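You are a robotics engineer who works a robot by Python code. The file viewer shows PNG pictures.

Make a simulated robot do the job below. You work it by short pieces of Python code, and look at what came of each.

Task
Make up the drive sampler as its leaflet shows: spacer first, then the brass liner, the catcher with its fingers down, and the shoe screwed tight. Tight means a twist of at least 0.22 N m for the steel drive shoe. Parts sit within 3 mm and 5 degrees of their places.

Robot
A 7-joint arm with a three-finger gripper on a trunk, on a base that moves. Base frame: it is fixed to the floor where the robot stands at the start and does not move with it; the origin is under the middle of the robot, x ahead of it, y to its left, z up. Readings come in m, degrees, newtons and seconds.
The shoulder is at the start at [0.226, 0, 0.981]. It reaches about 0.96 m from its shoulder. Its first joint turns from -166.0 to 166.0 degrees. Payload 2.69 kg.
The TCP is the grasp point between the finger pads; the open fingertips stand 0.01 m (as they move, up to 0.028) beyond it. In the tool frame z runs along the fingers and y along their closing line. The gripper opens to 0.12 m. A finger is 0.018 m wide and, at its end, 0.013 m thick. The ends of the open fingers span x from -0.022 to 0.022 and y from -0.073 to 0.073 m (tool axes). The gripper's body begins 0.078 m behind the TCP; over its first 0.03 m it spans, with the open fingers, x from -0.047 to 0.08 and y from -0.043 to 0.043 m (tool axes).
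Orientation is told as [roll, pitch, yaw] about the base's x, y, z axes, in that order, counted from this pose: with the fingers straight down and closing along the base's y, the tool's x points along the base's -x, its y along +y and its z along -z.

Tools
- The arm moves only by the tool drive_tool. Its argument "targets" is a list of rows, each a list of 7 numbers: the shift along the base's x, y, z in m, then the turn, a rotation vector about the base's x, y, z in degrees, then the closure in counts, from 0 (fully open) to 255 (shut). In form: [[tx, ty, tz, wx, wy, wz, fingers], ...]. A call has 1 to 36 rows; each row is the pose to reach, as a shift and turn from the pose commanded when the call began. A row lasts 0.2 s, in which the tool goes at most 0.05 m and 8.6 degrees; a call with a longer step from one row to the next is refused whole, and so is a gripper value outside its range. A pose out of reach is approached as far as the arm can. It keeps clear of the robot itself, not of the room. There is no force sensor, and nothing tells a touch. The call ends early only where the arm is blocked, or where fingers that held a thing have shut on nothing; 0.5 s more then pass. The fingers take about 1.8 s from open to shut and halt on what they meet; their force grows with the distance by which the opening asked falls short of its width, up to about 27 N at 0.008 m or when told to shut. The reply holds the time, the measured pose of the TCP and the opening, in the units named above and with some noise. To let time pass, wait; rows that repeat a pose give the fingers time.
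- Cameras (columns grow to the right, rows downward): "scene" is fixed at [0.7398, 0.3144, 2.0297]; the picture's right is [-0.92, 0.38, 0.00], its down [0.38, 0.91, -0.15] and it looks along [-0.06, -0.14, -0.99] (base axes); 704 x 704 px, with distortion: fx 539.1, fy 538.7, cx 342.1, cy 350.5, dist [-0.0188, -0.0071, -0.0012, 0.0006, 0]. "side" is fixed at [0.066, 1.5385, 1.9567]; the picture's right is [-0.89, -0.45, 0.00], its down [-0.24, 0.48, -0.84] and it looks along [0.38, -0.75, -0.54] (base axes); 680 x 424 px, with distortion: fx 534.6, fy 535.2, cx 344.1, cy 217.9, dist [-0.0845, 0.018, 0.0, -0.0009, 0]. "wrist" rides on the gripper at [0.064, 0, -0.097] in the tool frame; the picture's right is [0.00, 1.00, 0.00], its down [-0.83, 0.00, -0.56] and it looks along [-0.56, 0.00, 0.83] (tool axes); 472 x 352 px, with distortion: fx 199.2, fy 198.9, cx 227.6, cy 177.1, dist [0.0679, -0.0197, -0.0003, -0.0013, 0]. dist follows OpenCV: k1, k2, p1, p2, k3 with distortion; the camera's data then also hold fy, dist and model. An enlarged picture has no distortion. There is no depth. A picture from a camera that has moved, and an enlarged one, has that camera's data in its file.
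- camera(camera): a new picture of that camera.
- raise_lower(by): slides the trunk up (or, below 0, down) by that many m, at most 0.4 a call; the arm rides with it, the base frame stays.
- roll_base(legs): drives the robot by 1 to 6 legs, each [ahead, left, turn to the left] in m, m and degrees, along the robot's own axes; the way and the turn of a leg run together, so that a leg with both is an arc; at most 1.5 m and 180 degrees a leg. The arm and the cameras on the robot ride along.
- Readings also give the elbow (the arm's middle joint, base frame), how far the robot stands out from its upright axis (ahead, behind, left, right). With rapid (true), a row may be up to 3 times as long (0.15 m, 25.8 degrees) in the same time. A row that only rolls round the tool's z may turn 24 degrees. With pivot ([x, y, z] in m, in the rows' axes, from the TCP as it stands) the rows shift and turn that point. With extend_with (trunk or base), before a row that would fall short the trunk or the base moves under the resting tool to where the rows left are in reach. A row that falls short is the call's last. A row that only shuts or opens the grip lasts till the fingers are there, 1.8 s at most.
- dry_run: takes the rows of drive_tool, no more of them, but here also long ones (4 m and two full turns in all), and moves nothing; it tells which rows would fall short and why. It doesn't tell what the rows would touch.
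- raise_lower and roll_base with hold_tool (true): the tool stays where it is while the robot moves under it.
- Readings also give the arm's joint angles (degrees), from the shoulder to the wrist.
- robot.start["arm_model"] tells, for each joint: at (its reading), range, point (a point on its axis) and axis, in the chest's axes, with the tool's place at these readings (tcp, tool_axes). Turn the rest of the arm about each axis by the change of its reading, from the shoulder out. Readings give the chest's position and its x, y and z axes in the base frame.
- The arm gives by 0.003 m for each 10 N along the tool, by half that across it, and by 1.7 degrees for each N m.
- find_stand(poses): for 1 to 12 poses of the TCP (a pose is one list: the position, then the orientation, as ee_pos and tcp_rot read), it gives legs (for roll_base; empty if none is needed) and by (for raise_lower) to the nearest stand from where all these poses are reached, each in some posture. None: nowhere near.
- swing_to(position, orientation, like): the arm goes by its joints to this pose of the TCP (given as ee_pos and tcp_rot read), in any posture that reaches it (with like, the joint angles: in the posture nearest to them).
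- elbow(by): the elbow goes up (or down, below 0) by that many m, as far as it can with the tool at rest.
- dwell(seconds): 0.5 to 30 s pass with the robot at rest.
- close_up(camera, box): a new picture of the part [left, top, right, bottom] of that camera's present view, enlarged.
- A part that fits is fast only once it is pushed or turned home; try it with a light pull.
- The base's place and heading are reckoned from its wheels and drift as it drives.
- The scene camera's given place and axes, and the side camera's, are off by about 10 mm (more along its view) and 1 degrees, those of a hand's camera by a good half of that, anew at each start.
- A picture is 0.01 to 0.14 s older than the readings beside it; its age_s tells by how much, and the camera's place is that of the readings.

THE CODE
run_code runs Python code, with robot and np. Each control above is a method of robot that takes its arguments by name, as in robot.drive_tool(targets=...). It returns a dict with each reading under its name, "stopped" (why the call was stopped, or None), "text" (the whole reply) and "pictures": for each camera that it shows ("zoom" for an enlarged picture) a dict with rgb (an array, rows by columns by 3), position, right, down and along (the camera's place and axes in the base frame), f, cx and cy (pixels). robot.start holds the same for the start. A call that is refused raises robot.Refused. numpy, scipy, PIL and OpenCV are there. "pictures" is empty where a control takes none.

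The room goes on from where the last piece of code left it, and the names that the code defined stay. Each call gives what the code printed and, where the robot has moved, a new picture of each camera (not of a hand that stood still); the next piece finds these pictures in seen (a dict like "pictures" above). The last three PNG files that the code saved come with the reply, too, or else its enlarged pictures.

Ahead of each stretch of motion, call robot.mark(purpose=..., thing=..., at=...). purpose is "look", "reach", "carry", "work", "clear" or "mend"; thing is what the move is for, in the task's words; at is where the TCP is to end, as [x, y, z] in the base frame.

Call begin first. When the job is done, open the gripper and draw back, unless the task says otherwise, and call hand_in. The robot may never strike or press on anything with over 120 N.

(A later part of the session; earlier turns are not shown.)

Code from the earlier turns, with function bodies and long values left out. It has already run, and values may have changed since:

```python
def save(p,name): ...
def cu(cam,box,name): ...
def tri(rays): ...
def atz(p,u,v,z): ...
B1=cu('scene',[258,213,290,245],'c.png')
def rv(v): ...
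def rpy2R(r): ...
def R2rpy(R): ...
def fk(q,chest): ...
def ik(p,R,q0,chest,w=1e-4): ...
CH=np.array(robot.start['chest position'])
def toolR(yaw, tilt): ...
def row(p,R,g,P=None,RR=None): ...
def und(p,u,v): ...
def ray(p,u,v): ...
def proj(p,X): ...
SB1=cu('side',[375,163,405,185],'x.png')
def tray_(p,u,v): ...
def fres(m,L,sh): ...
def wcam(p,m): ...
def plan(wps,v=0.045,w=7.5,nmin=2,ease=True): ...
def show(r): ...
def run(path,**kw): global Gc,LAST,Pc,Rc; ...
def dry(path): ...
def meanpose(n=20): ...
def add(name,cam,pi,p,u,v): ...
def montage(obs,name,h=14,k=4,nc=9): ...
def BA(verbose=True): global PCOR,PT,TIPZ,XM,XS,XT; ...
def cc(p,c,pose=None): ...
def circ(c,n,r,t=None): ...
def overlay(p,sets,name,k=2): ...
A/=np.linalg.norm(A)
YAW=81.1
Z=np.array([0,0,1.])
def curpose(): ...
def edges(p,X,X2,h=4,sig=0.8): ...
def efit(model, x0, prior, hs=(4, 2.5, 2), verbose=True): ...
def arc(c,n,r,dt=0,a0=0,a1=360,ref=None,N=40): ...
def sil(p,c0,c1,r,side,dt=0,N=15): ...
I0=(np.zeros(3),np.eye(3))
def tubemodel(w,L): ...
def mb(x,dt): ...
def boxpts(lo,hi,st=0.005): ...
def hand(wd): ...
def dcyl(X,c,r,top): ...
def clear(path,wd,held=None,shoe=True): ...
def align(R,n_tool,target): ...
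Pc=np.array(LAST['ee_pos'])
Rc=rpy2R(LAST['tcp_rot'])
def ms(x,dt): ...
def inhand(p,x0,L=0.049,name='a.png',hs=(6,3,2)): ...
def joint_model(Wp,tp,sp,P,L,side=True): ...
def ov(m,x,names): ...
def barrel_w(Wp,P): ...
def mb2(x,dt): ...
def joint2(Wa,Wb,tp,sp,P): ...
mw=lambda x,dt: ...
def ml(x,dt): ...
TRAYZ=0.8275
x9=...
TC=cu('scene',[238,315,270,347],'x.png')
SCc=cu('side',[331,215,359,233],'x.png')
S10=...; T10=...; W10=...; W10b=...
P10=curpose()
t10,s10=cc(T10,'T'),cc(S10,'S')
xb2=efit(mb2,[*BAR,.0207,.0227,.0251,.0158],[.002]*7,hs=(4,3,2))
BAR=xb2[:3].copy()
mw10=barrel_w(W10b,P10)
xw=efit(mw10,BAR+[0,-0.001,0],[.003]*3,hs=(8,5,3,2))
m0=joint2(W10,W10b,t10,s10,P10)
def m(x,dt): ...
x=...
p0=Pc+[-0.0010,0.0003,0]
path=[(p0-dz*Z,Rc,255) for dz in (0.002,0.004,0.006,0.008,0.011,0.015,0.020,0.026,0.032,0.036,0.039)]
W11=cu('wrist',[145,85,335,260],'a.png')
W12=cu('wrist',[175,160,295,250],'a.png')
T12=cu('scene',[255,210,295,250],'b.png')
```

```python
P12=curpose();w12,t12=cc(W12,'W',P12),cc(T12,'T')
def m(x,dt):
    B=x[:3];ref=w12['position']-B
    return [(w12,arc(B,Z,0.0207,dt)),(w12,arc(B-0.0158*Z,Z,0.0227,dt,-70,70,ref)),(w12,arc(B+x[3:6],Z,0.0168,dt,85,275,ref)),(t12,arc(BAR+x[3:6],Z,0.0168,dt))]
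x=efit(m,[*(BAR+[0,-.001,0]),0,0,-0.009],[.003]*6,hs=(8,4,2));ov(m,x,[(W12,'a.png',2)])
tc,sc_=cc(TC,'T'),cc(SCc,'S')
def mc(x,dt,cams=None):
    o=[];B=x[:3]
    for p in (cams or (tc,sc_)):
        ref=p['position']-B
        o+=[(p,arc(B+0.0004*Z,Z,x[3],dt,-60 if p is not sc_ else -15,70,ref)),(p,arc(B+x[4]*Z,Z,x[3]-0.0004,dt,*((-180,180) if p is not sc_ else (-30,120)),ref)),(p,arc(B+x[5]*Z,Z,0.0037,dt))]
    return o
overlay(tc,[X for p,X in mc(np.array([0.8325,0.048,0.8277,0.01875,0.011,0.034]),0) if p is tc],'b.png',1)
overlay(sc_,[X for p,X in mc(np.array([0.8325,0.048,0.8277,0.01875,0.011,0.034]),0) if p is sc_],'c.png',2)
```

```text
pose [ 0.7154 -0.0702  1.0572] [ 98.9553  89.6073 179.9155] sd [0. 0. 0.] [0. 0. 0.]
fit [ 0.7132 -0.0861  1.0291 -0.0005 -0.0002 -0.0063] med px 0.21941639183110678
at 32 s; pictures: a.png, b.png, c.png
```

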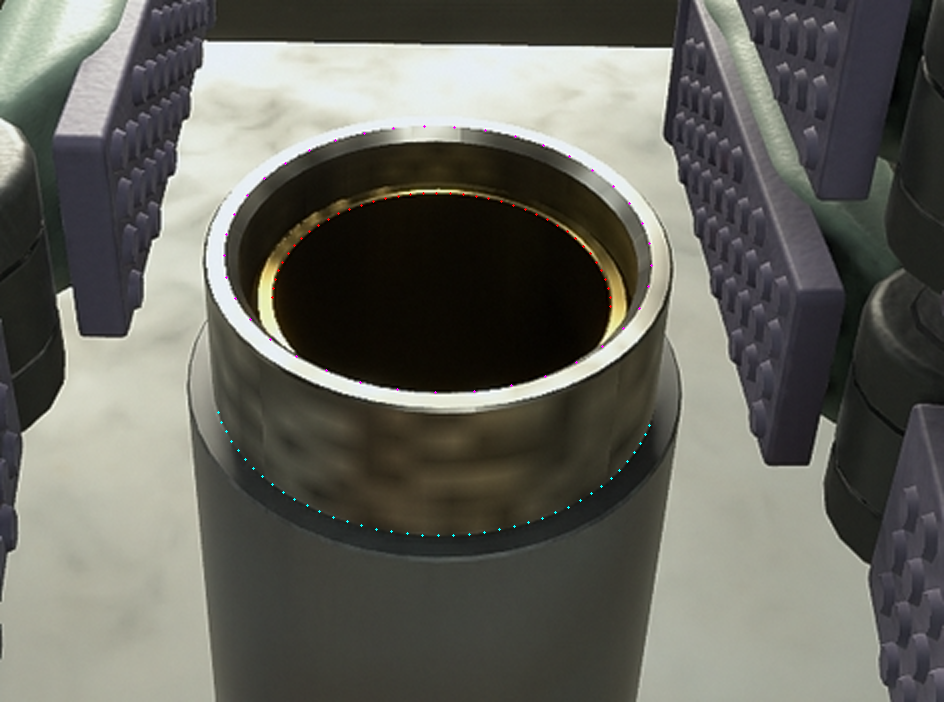

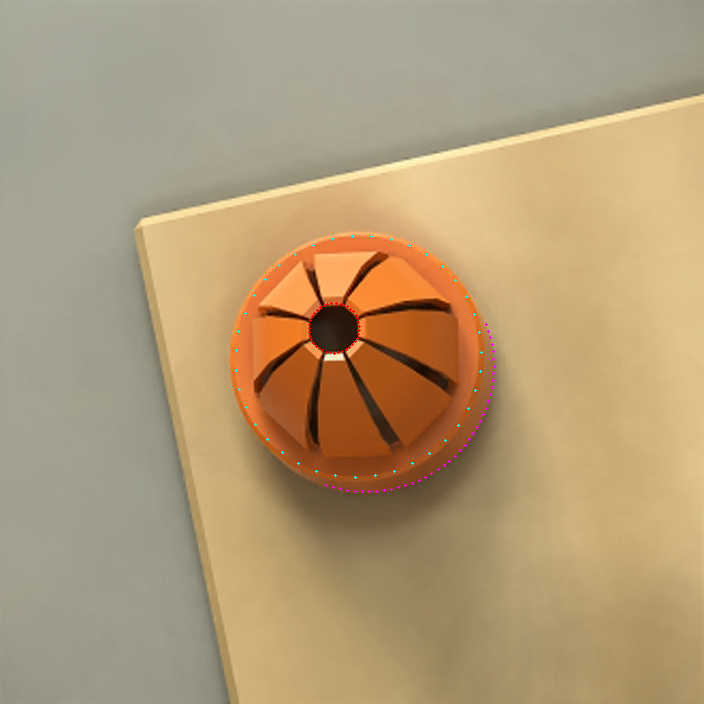

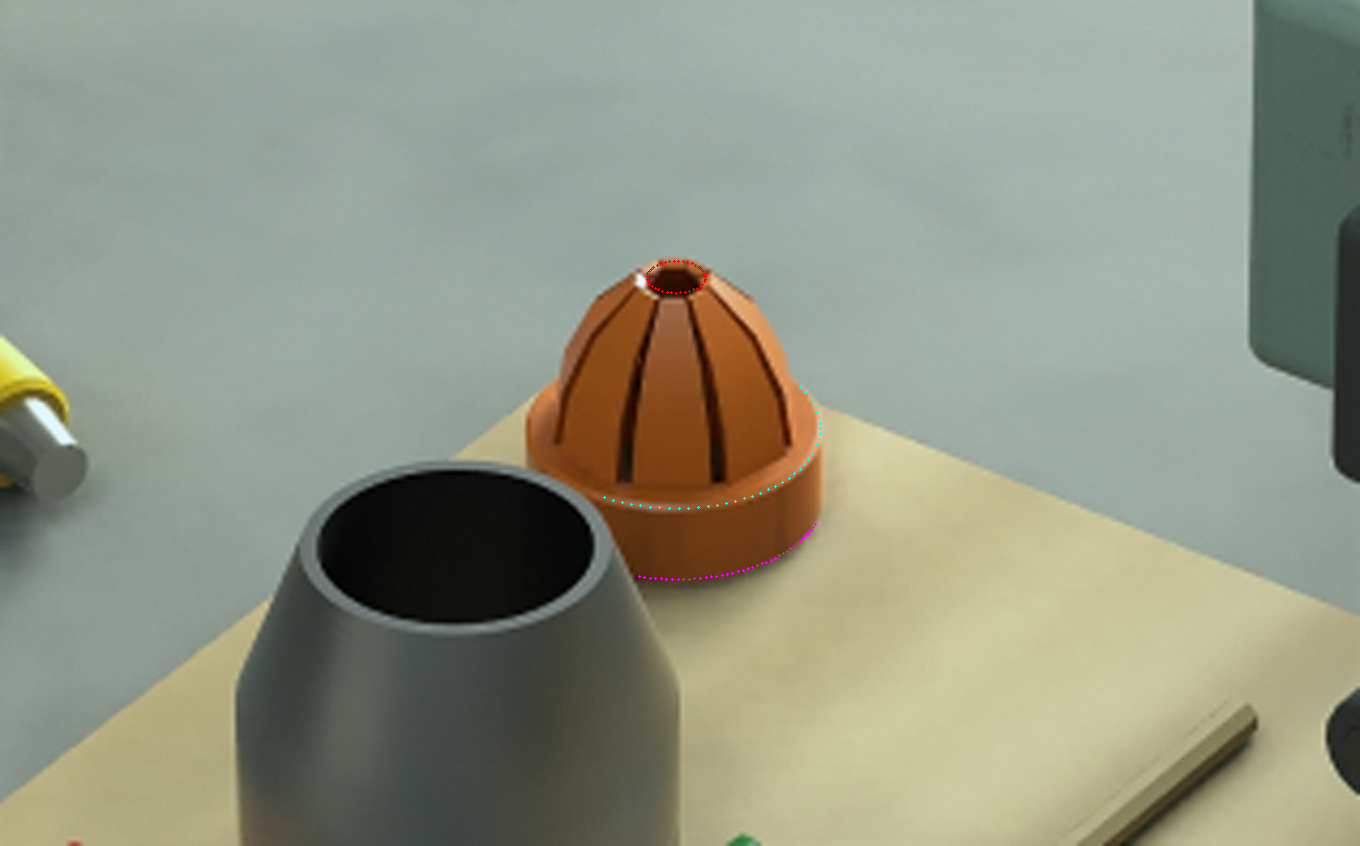

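```python
xc=efit(mc,[0.8325,0.048,0.8277,0.01875,0.0115,0.034],[.002,.002,.001,.0003,.001,.001],hs=(4,3,2))
CAT=xc[:3].copy()
def best(p,R,ch):
    res=[]
    for q0 in ([-60,100,70,90,70,100,60],[-55,75,60,90,25,75,60],[-40,120,50,90,50,100,40],[-80,110,70,70,0,100,60]):
        q,e=ik(np.array(p),R,np.array(q0,float),ch)
        if e<1e-3: res.append((q.round(0),fk(q,ch)[2][3].round(2)))
    return res
th1,th2=12,74
R1=toolR(YAW,-th1);p1=CAT+np.array([0,0,0.001+0.022*np.sin(np.radians(th1))])-R1@[0,0,0.028]
CR=(PT['q3']+PT['q4'])/2-0.028*A;CR[2]=TRAYZ+0.0225
R2=toolR(YAW,th2);p2=CR-R2@[0,0,0.028]
R3=toolR(YAW,-45);p3=CR-R3@[0,0,0.024]
tests={'pick':(p1,R1),'set':(p2,R2),'repick':(p3,R3),'ins':(BAR+[0,0,0.03],toolR(YAW,17)),'ins2':(BAR+[0,0,0.03],toolR(150,17)),'shoe':(BAR+[0,0,0.03],toolR(YAW,0))}
for dz in (0,0.055):
    print('trunk',dz)
    for k,(p,R) in tests.items():
        print(k,p)
        for a in best(p,R,CH+[0,0,dz])[:3]: print('   ',*a)
print(robot.dry_run(targets=[row(Pc+0.06*A,Rc,140),row(p1+0.08*Z,R1,140),row(p1,R1,140),row(p1+0.08*Z,R1,140),row(p2,R2,140),row(p2+0.06*Z,toolR(YAW,30),140),row(p3,R3,140),row(BAR+[0,0.05,0.06],toolR(YAW,17),140),row(*tests['ins'],140),row(*tests['shoe'],140)])['text'])
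```

```text
fit [0.8327 0.0479 0.8272 0.0189 0.0109 0.0335] med px 0.3194510602795306
trunk 0
pick [0.8318 0.0422 0.8602]
    [-38. 102.  88.  77.  89. 100.  61.] [0.52 0.19 1.06]
    [-38. 109.  98.  77.  80.  93.  62.] [0.52 0.18 1.1 ]
    [-38. 105.  92.  77.  85.  97.  61.] [0.52 0.19 1.07]
set [0.6753 0.2013 0.8577]
    [-70.  68.  64.  65.  43. 115.  84.] [0.37 0.31 0.86]
    [-71.  72.  70.  65.  39. 113.  86.] [0.37 0.32 0.88]
    [-70.  68.  64.  65.  43. 115.  84.] [0.37 0.31 0.86]
repick [0.6685 0.1579 0.867 ]
    [-60. 112.  94. 120. 102. 110.  43.] [0.43 0.27 1.11]
    [-59. 119.  99. 120.  98. 103.  41.] [0.42 0.25 1.15]
    [-58. 120. 100. 120.  97. 102.  41.] [0.42 0.25 1.16]
ins [ 0.7126 -0.0851  1.0595]
    [-43. 111.  66.  84.  57. 103.  45.] [0.49 0.21 1.12]
    [-46. 117.  72.  84.  50.  98.  49.] [0.47 0.2  1.16]
    [-43. 110.  65.  84.  57. 104.  45.] [0.49 0.21 1.12]
ins2 [ 0.7126 -0.0851  1.0595]
    [-53. 124.  70.  98.  60.  86. -24.] [0.43 0.22 1.19]
    [-53. 124.  70.  98.  60.  86. -24.] [0.43 0.22 1.19]
    [-53. 124.  70.  98.  60.  86. -24.] [0.43 0.22 1.19]
shoe [ 0.7126 -0.0851  1.0595]
    [-38. 118.  71.  83.  63. 110.  44.] [0.49 0.17 1.16]
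    [-40. 124.  78.  83.  57. 104.  48.] [0.47 0.16 1.19]
    [-38. 118.  72.  83.  63. 109.  45.] [0.49 0.17 1.16]
trunk 0.055
pick [0.8318 0.0422 0.8602]
    [-39.  98.  91.  79.  93.  96.  60.] [0.53 0.2  1.08]
    [-38. 105. 101.  79.  83.  89.  60.] [0.52 0.19 1.12]
    [-39. 101.  96.  79.  88.  93.  60.] [0.52 0.19 1.1 ]
set [0.6753 0.2013 0.8577]
    [-70.  65.  67.  62.  47. 115.  90.] [0.37 0.3  0.9 ]
    [-71.  69.  73.  62.  42. 112.  93.] [0.37 0.31 0.91]
    [-70.  65.  67.  62.  47. 115.  90.] [0.37 0.3  0.9 ]
repick [0.6685 0.1579 0.867 ]
    [-58. 107. 100. 121. 108. 108.  39.] [0.44 0.28 1.14]
    [-56. 114. 105. 121. 103. 101.  37.] [0.44 0.26 1.17]
    [-56. 116. 106. 121. 102. 100.  37.] [0.44 0.25 1.18]
ins [ 0.7126 -0.0851  1.0595]
    [-45. 106.  68.  91.  60.  99.  44.] [0.49 0.22 1.15]
    [-48. 113.  75.  91.  53.  92.  48.] [0.47 0.22 1.19]
    [-46. 106.  68.  91.  60.  99.  44.] [0.49 0.22 1.15]
ins2 [ 0.7126 -0.0851  1.0595]
    [-54. 118.  73. 104.  66.  83. -27.] [0.44 0.23 1.22]
    [-56. 124.  76. 104.  61.  78. -25.] [0.42 0.22 1.24]
    [-55. 123.  75. 104.  62.  79. -25.] [0.42 0.23 1.24]
shoe [ 0.7126 -0.0851  1.0595]
    [-40. 113.  73.  90.  66. 105.  42.] [0.5  0.19 1.19]
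    [-42. 120.  80.  90.  59.  99.  45.] [0.48 0.18 1.22]
    [-40. 114.  74.  90.  65. 104.  42.] [0.5  0.19 1.19]
every row is in reach
at 32 s; pictures: scene, wrist, side
```

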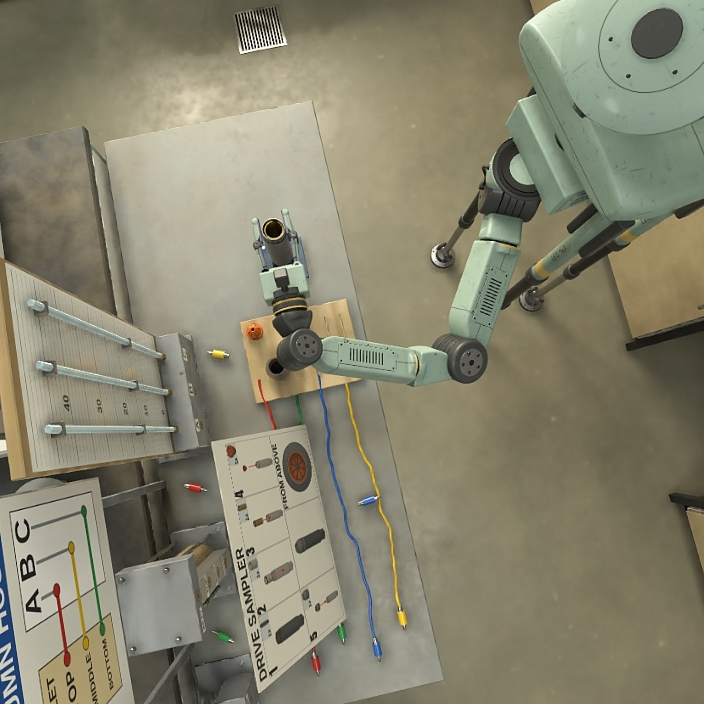

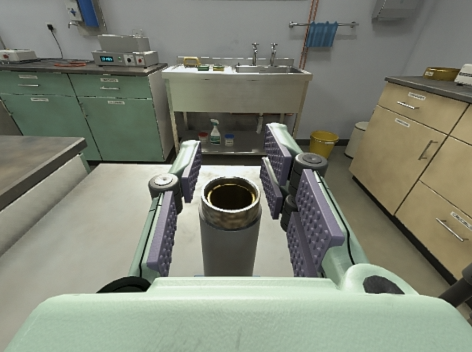

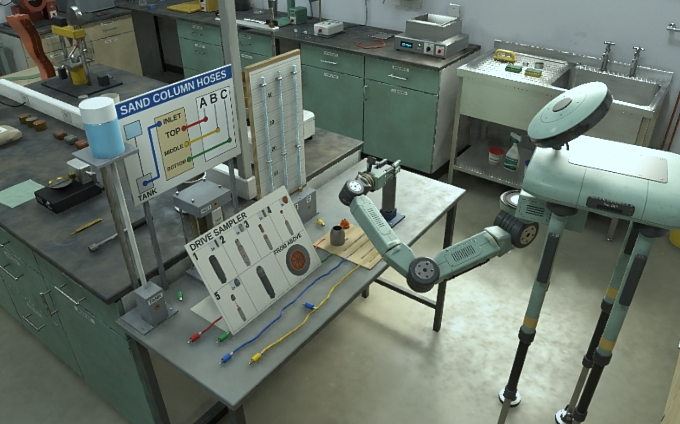

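```python
th1=10; CAT[2]=TRAYZ
R1=toolR(YAW,-th1);p1=CAT+np.array([0,0,0.0012+0.022*np.sin(np.radians(th1))])-R1@[0,0,0.028]+0.0005*A
path=plan([(Pc+0.045*A+[0.002,0,0.004],toolR(YAW,82),140),([0.79,0.035,0.995],toolR(YAW,35),135),(p1+[0,0,0.055],toolR(YAW,-th1+3),135),(p1+[0,0,0.008],R1,140)],v=0.03)
clear(path,0.055)
if dry(path):
    robot.mark(purpose='reach',thing='catcher',at=p1.tolist())
    r=run(path)
    W13=cu('wrist',[170,105,300,205],'a.png');S13=cu('side',[325,200,370,240],'b.png');T13=cu('scene',[232,310,277,355],'c.png')
```

```text
fing barrel/shoe/tray/leaflet mm [  7.1  44.7  10.3 202.7] at [ 0 16 16 15] of 17
knuck barrel/shoe/tray/leaflet mm [ 23.3  52.6  49.3 195.2] at [ 0 16 16  8] of 17
body barrel/shoe/tray/leaflet mm [ 57.8  86.2 107.8 104. ] at [16 16 16  1] of 17
17 every row is in reach
t 35.6 pos [0.8325, 0.0441, 0.8682] rot [0.1, -10.1, 80.9] w 0.0537 stopped None
 q [-38.8, 109.2, 96.2, 75.8, 78.9, 93.5, 63.5] elbow [0.5111, 0.187, 1.0959] chest [0.1251, -0.0001, 0.9804]
 err mm [0.4327 0.4945 0.1051] deg [ 0.11  0.08 -0.18]
at 36 s; pictures: scene, wrist, side, a.png, b.png, c.png
```

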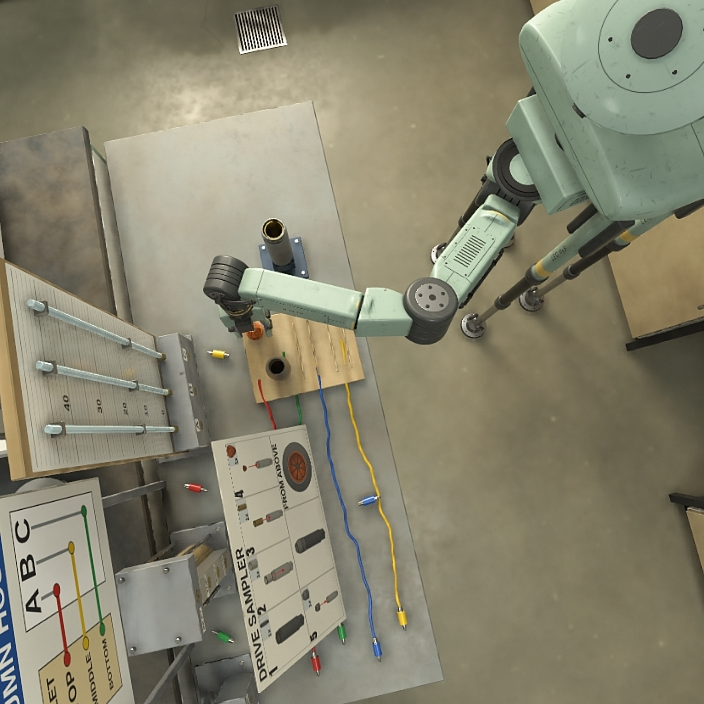

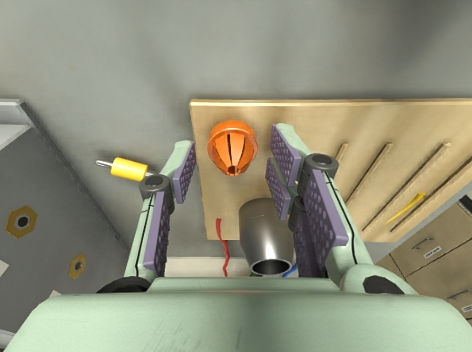

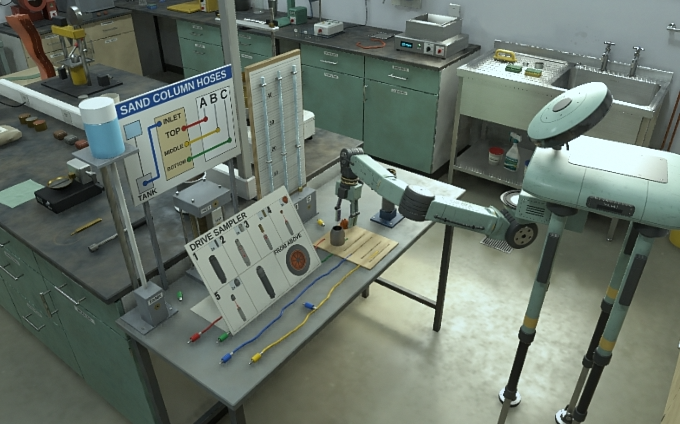

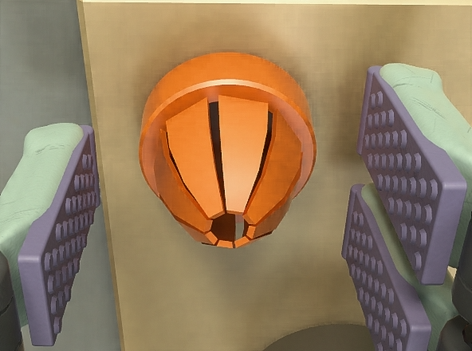

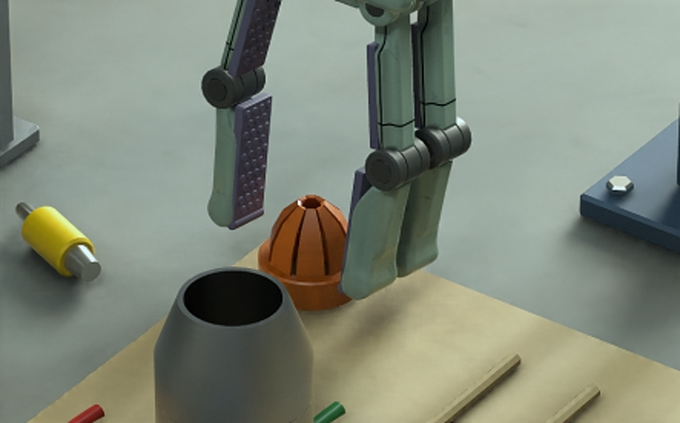

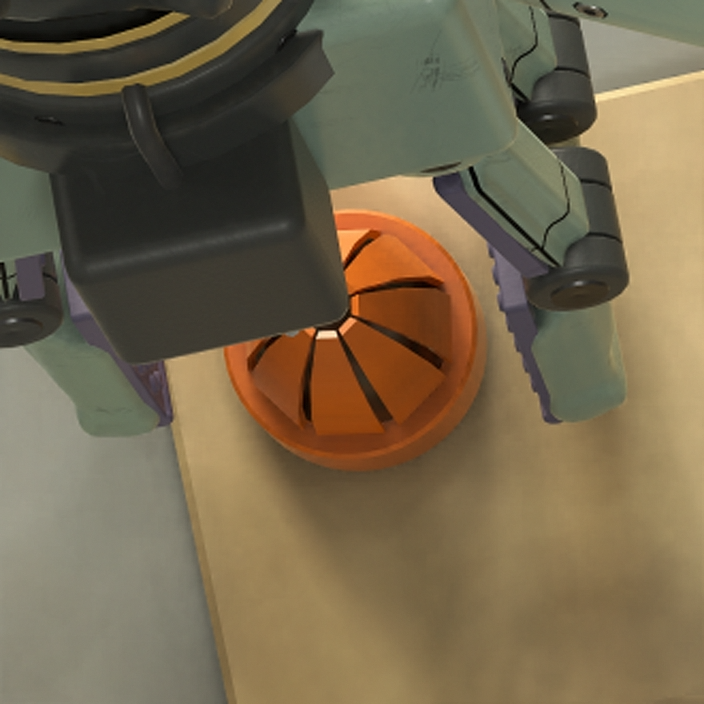

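```python
P13=curpose();w13,s13,t13=cc(W13,'W',P13),cc(S13,'S'),cc(T13,'T')
def m(x,dt):
    B=x[:3];ref=w13['position']-B
    return [(w13,arc(B+0.0004*Z,Z,0.0189,dt,-65,65,ref)),(w13,arc(B+0.0109*Z,Z,0.0183,dt,-60,60,ref)),(w13,arc(B+0.0104*Z,Z,0.0189,dt,85,125,ref,15)),(w13,arc(B+0.0104*Z,Z,0.0189,dt,-125,-85,ref,15))]
xw=efit(m,CAT,[.003]*3,hs=(8,4,2));ov(m,xw,[(W13,'a.png',2)]);print('tip proj',proj(w13,xw+0.0335*Z))
wf=cc(W13,'W',(P13[0]+xc[:3]-xw,P13[1]))
for nme,X,rays in [('T-',[-.0087,-.0268,.0275],[ray(wf,100,203),ray(s13,233,229),ray(t13,171,423)]),('T+',[.0087,-.0268,.0275],[ray(wf,93,127),ray(s13,264,213)]),('B-',[-.0217,.0268,.0275],[ray(wf,342,256),ray(t13,544,421)])]:
    print(nme,tri(rays),P13[0]+P13[1]@X)
```

```text
pose [0.8327 0.0433 0.8693] [-0.0461 -9.9507 81.2176] sd [0. 0. 0.] [0. 0. 0.]
fit [0.8327 0.0489 0.8279] med px 0.8315357400794416
tip proj [[229.6034 230.3432]]
T- (array([0.8615, 0.0518, 0.8434]), [np.float64(0.0005947104553249964), np.float64(0.0004121963134170382), np.float64(0.0001930823044560232)]) [0.8609 0.0527 0.843 ]
T+ (array([0.8583, 0.0342, 0.8409]), [np.float64(0.0002532972698741092), np.float64(0.0002532972698742168)]) [0.8583 0.0358 0.8399]
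B- (array([0.81  , 0.0726, 0.8462]), [np.float64(4.2554287930645444e-05), np.float64(4.2554287930364616e-05)]) [0.81   0.0737 0.8452]
at 36 s; pictures: a.png
```

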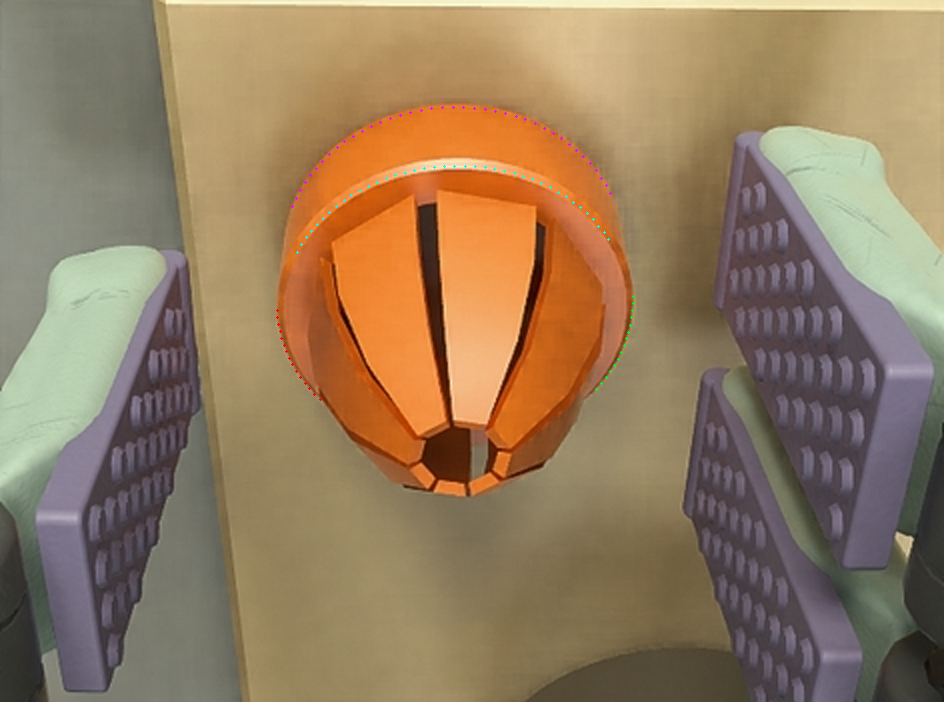

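```python
p1=Pc+0.0012*A-0.009*Z
r=run(plan([(p1,R1,155)],v=0.005)+[(p1,R1,190)])
W14=cu('wrist',[170,105,300,205],'a.png');S14=cu('side',[325,200,370,240],'b.png');T14=cu('scene',[232,310,277,355],'c.png')
```

```text
t 37.4 pos [0.8319, 0.0453, 0.8594] rot [0.0, -9.8, 81.1] w 0.0372 stopped None
 q [-39.1, 108.5, 96.6, 76.2, 79.3, 92.8, 63.3] elbow [0.5125, 0.1889, 1.0903] chest [0.1251, -0.0, 0.9804]
 err mm [-0.3527  0.5089  0.3051] deg [-0.2   0.03  0.  ]
at 37 s; pictures: scene, wrist, side, a.png, b.png, c.png
```

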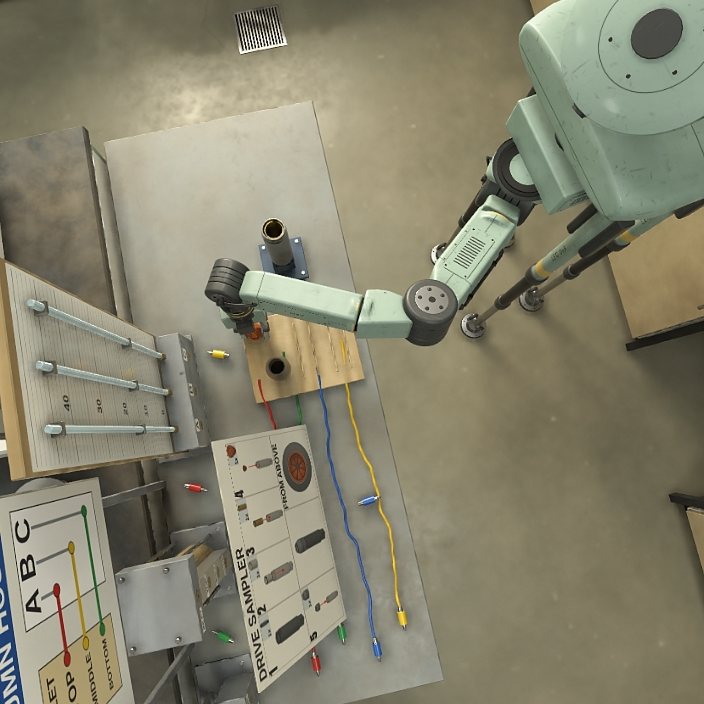

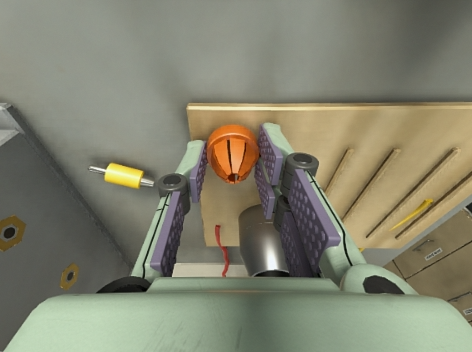

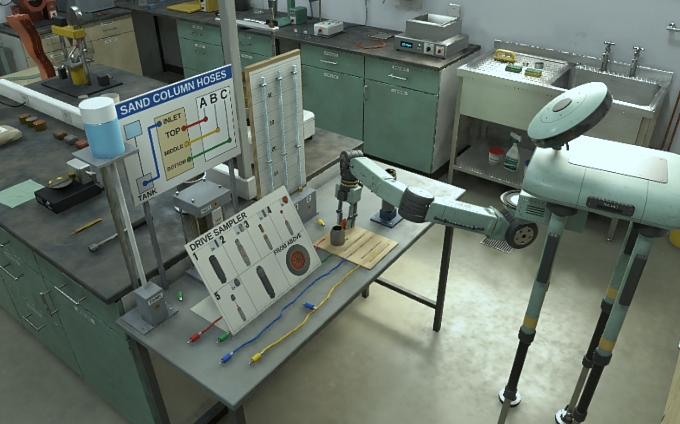

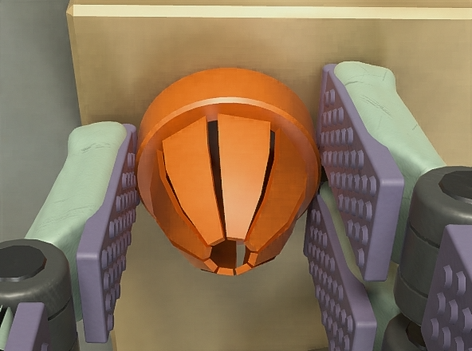

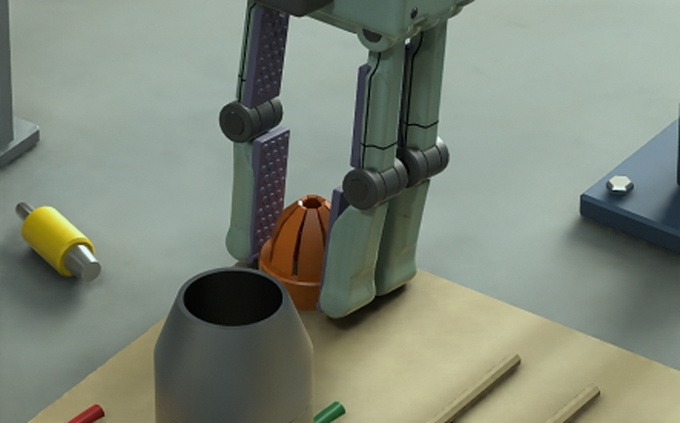

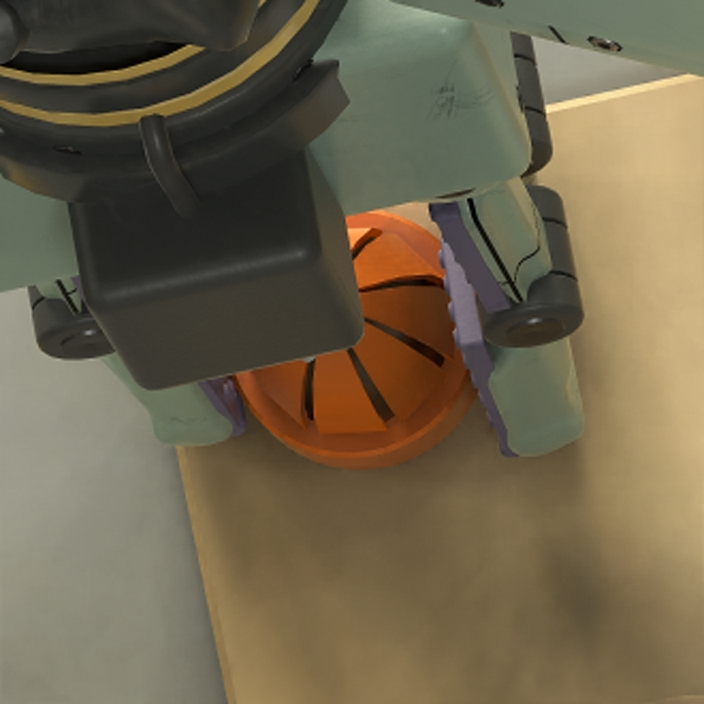

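```python
def catmodel(w):
    def m(x,dt):
        B=x[:3];n=rv([np.degrees(x[4]),np.degrees(x[3]),0])@[0,0,-1.];ref=w['position']-B
        return [(w,arc(B+0.0004*n,n,0.0189,dt,-65,65,ref)),(w,arc(B+0.0109*n,n,0.0183,dt,-60,60,ref)),(w,arc(B+0.0104*n,n,0.0189,dt,95,125,ref,15)),(w,arc(B+0.0104*n,n,0.0189,dt,-125,-95,ref,15)),(w,arc(B+0.0333*n,n,0.0037,dt))]
    return m
w=cc(W14,'W',I0);m=catmodel(w)
x14=efit(m,[*(R1.T@(xw-p1)),np.radians(10),0],[.002]*3+[.02,.02],hs=(6,3,2));ov(m,x14,[(W14,'a.png',2)])
nc=rv([np.degrees(x14[4]),np.degrees(x14[3]),0])@[0,0,-1.];print(R1@nc)
held=np.vstack([circ(x14[:3]+h*nc,nc,r_) for h,r_ in((0,.0189),(.011,.0189),(.022,.0135),(.029,.009),(.034,.005))])
th2=74;R2=toolR(YAW,th2)
CR=(PT['q3']+PT['q4'])/2-0.035*A
ctr=x14[:3]+0.0055*nc
p2=CR-R2@ctr;p2[2]=0.8313+0.0015-(R2@[-0.022,0,0.028])[2]
print('ring bottom above tray',(p2+held@R2.T)[:,2].min()-TRAYZ)
def at_ctr(c,R): return np.array(c)-R@ctr
Ra,Rb=toolR(YAW,10),toolR(YAW,55)
path=plan([(p1+0.012*Z,R1,190),(at_ctr([0.735,0.075,0.857],Ra),Ra,190),(at_ctr([0.676,0.135,0.866],Rb),Rb,190),(p2+0.008*Z,R2,190)],v=0.02,w=5)
clear(path,0.037,held)
if dry(path):
    robot.mark(purpose='carry',thing='catcher',at=p2.tolist())
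    r=run(path)
    W15=cu('wrist',[170,105,300,205],'a.png');S15=cu('side',[325,215,415,305],'b.png');T15=cu('scene',[315,335,375,395],'c.png')
```

```text
fit [ 0.0028  0.0004  0.0311  0.2219 -0.0138] med px 0.4664651444675292
[0.0208 0.0447 0.9988]
ring bottom above tray 0.00939001139844109
fing barrel/shoe/tray/leaflet mm [107.9  43.3   4.7 126.6] at [ 5  3  0 26] of 27
knuck barrel/shoe/tray/leaflet mm [100.   45.9  22.4  99.8] at [ 0 10 26 26] of 27
body barrel/shoe/tray/leaflet mm [41.9 58.9 20.4 78. ] at [ 5 12 26 26] of 27
held barrel/shoe/tray/leaflet mm [112.5  45.8   4.  155.7] at [ 6  4  0 26] of 27
27 every row is in reach
t 43.3 pos [0.6729, 0.193, 0.8706] rot [-0.2, 74.0, 80.9] w 0.0372 stopped None
 q [-73.3, 76.1, 75.9, 67.0, 32.9, 109.2, 88.0] elbow [0.3617, 0.3254, 0.9033] chest [0.1261, -0.0002, 0.9798]
 err mm [-1.3878  0.4372  0.9344] deg [-0.01 -0.05 -0.01]
at 43 s; pictures: scene, wrist, side, a.png, b.png, c.png
```

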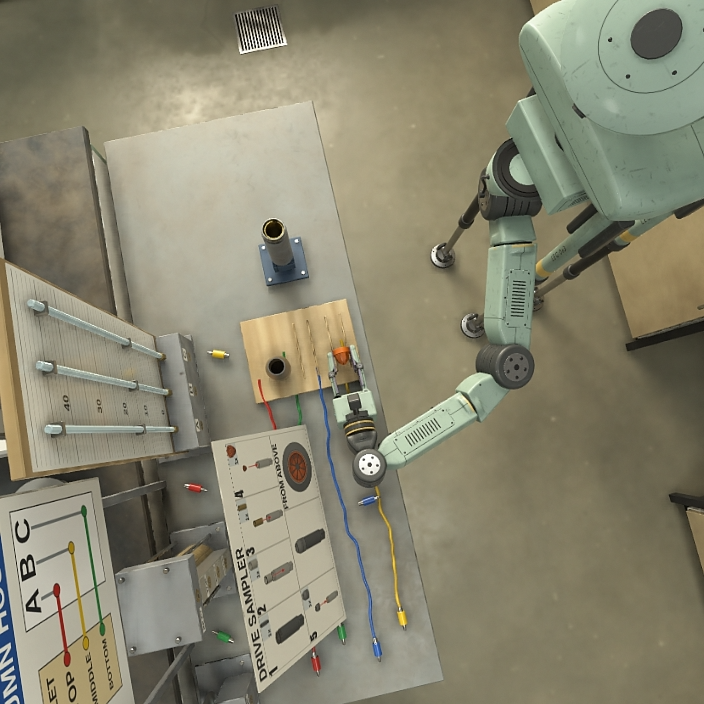

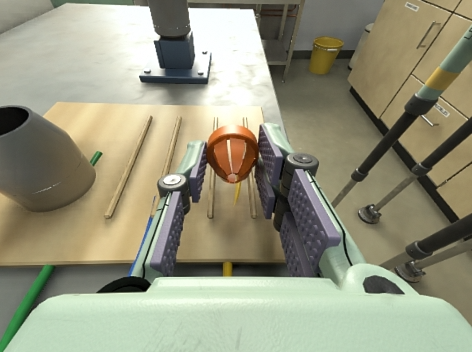

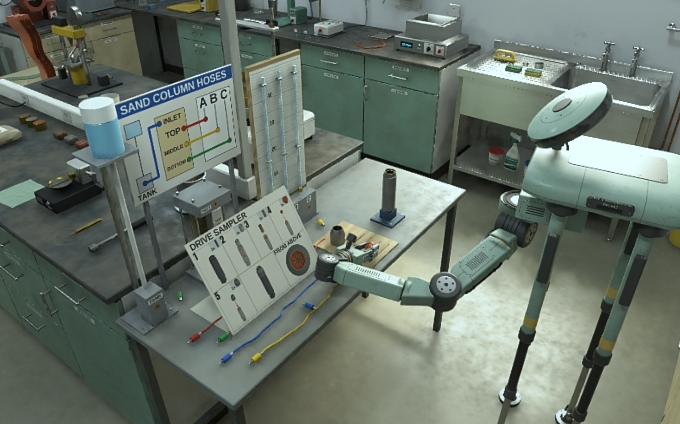

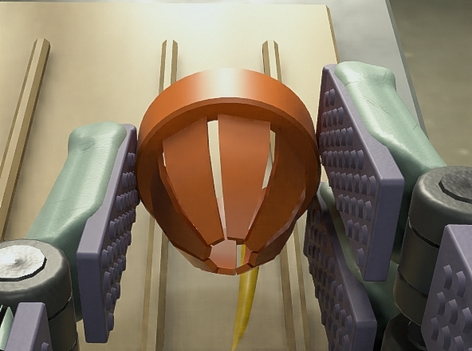

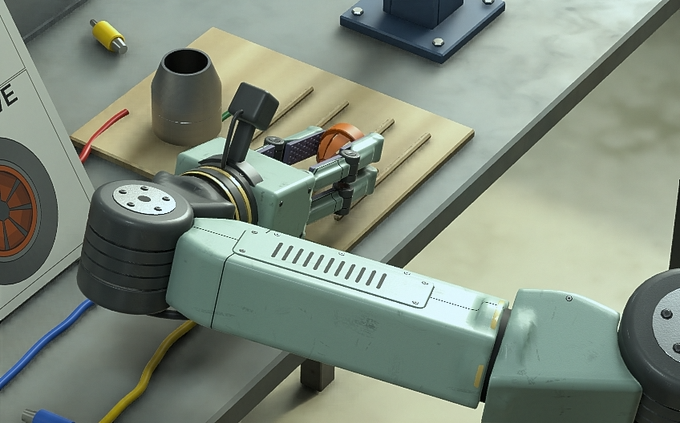

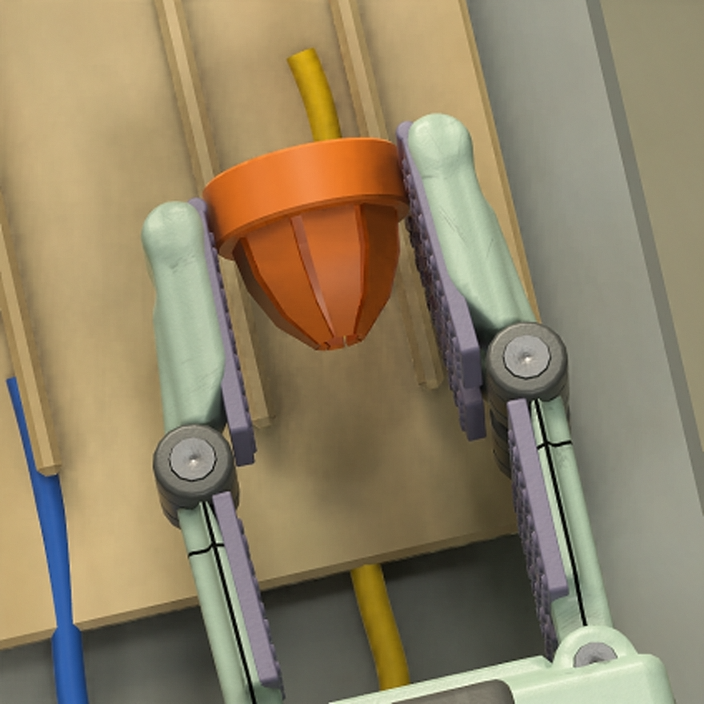

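```python
P15=curpose();w15,t15=cc(W15,'W',P15),cc(T15,'T')
LAT=np.cross(Z,A)  # toward the robot
tip=tri([ray(w15,230,256),ray(t15,341,343)]);print(tip,'lat',(tip[0]-CR)@LAT, P15[0]+P15[1]@(x14[:3]+0.0333*nc))
print('ctr lat',(P15[0]+P15[1]@ctr-CR)@LAT,'r3,r4 proj',proj(w15,[PT['r3'],PT['r4']]))
R2b=rv(-6*(R2@[0,0,1.]))@R2
if (R2b@[0,1,0])[2]<0: R2b=rv(6*(R2@[0,0,1.]))@R2
c=CR+0.0003*LAT;c[2]=TRAYZ+0.0189+0.0035
p2b=at_ctr(c,R2b)
path=plan([(p2b,R2b,190)],v=0.005)
clear(path,0.037,held);clear(path[-1:],0.056)
```

```text
pose [0.6747 0.1932 0.8709] [ 0.8365 74.1049 81.9272] sd [0. 0. 0.] [0. 0. 0.]
(array([0.6742, 0.1954, 0.8677]), [np.float64(0.00015487975284301963), np.float64(0.00015487975284320164)]) lat 0.00015122685712989795 [0.6744 0.1955 0.8664]
ctr lat 0.00039346326467011816 r3,r4 proj [[166.6615  43.7815]
 [267.8852  44.7521]]
fing barrel/shoe/tray/leaflet mm [218.7  82.    1.1 122. ] at [0 4 4 4] of 5
knuck barrel/shoe/tray/leaflet mm [255.1  81.6  10.2  92.6] at [0 3 4 4] of 5
body barrel/shoe/tray/leaflet mm [303.3 109.3   4.5  75.7] at [4 4 4 3] of 5
held barrel/shoe/tray/leaflet mm [220.   95.2   3.2 153.1] at [0 0 4 4] of 5
fing barrel/shoe/tray/leaflet mm [219.1  72.5   2.3 114.6] at [0 0 0 0] of 1
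knuck barrel/shoe/tray/leaflet mm [256.   73.1  11.5  84.2] at [0 0 0 0] of 1
body barrel/shoe/tray/leaflet mm [303.3 109.3   4.5  75.8] at [0 0 0 0] of 1
at 43 s; pictures: none, as the robot has not moved
```

```python
r=run(path)
if not r['stopped']:
    robot.mark(purpose='clear',thing='catcher',at=Pc.tolist())
    r=run([(Pc,Rc,150)])
W16=cu('wrist',[160,115,310,230],'a.png');S16=cu('side',[350,230,395,265],'b.png');T16=cu('scene',[315,335,375,395],'c.png')
```

```text
t 44.5 pos [0.6742, 0.1928, 0.8566] rot [19.6, 72.8, 101.5] w 0.0372 stopped None
 q [-73.4, 75.9, 77.8, 66.7, 33.1, 108.8, 83.9] elbow [0.3596, 0.3265, 0.9024] chest [0.1261, -0.0002, 0.9798]
 err mm [0.3708 0.1574 1.136 ] deg [ 0.16 -0.1  -0.06]
t 45.2 pos [0.6742, 0.1929, 0.8565] rot [20.1, 73.0, 102.0] w 0.0495 stopped None
 q [-73.4, 75.8, 77.8, 66.6, 33.0, 108.8, 83.9] elbow [0.3577, 0.3273, 0.8975] chest [0.1261, -0.0002, 0.9798]
 err mm [0.3708 0.2574 1.036 ] deg [-0.06  0.01 -0.04]
at 45 s; pictures: scene, wrist, side, a.png, b.png, c.png
```

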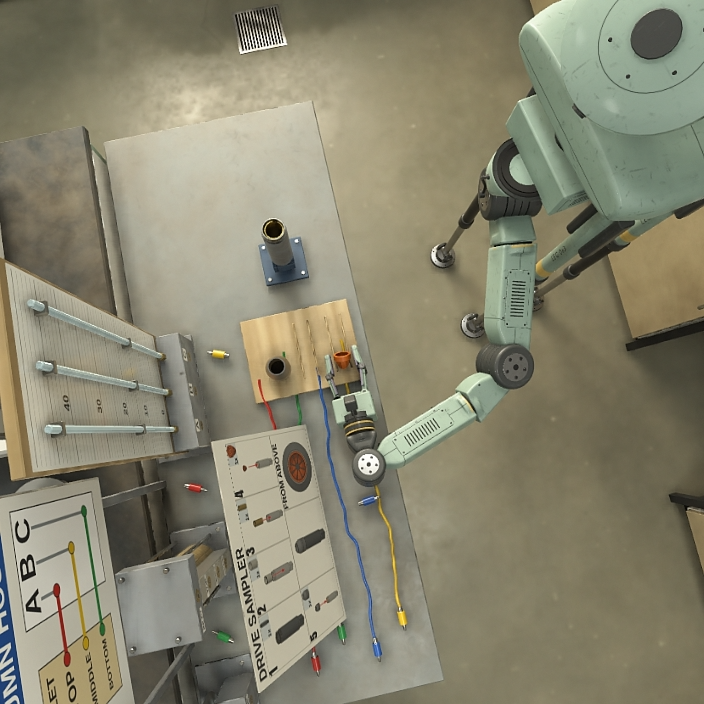

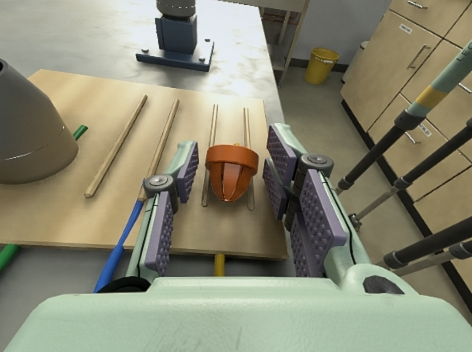

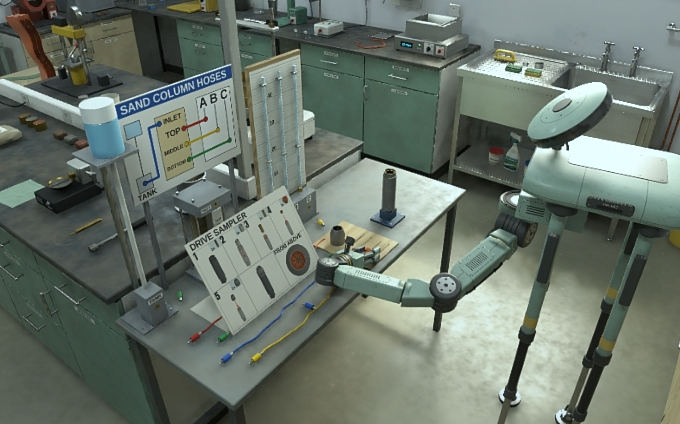

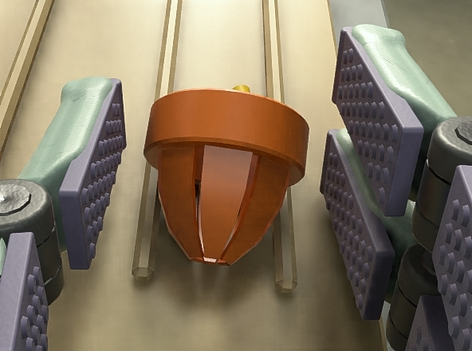

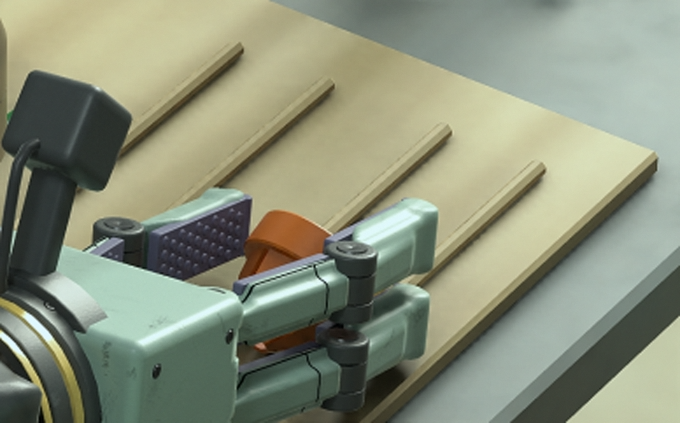

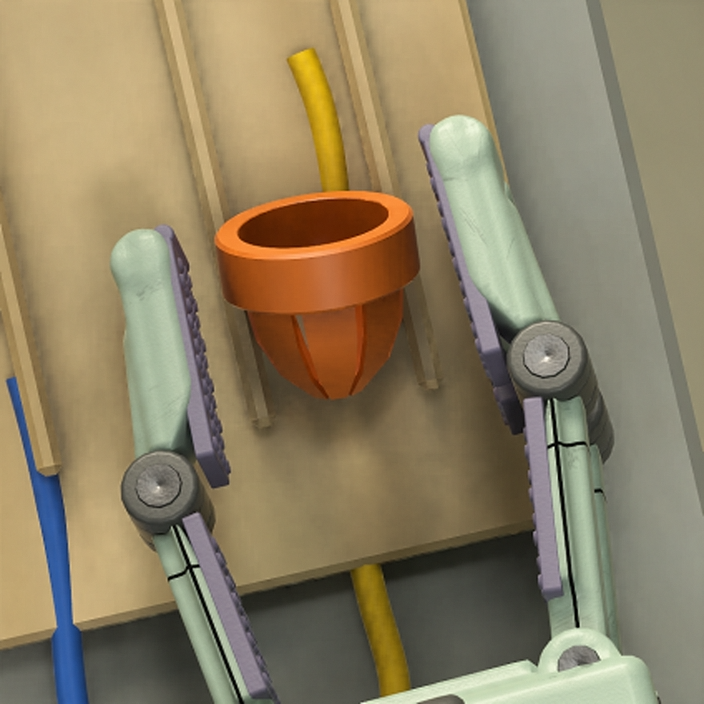

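```python
P16=curpose();w16,t16,s16=cc(W16,'W',P16),cc(T16,'T'),cc(S16,'S')
def ax(az,el): return np.array([np.cos(az)*np.cos(el),np.sin(az)*np.cos(el),np.sin(el)])
def m(x,dt):
    B=x[:3];n=ax(x[3],x[4]);w=cc(W16,'W',(P16[0]+x[6:9],P16[1]))
    rt=t16['position']-B;rw=w['position']-B
    return [(t16,arc(B,n,x[5],dt)),(t16,arc(B+0.0004*n,n,0.0187,dt,100,260,rt)),(t16,arc(B+0.0106*n,n,0.0188,dt,-75,75,rt)),
            (w,arc(B+0.0004*n,n,0.0189,dt,-70,70,rw)),(w,arc(B+0.0109*n,n,0.0183,dt,-70,70,rw)),(s16,arc(B+0.0004*n,n,0.0189,dt,-30,40,Z))]
B0=atz(t16,314,223,0.8485);print(B0)
x16=efit(m,[*B0,np.radians(76),np.radians(-26),0.0145,0,0,0],[.003]*3+[.1,.1,.002]+[.0003]*3,hs=(10,6,3,2));print(np.degrees(x16[3:5]))
ov(m,x16,[(W16,'a.png',2),(T16,'b.png',1),(S16,'c.png',1)])
print(proj(w16,x16[:3]+0.0333*ax(*x16[3:5])),proj(t16,x16[:3]+0.0333*ax(*x16[3:5])))
```

```text
pose [0.6747 0.1929 0.8561] [ 20.7738  72.9014 102.7027] sd [0. 0. 0.] [0. 0. 0.]
[0.6696 0.1702 0.8485]
fit [ 0.6699  0.1703  0.8495  1.3465 -0.4733  0.0141  0.0005  0.0029  0.0025] med px 0.25955377272462754
[ 77.1513 -27.1203]
[[211.2798 260.0906]] [[336.7135 386.2336]]
at 45 s; pictures: a.png, b.png, c.png
```

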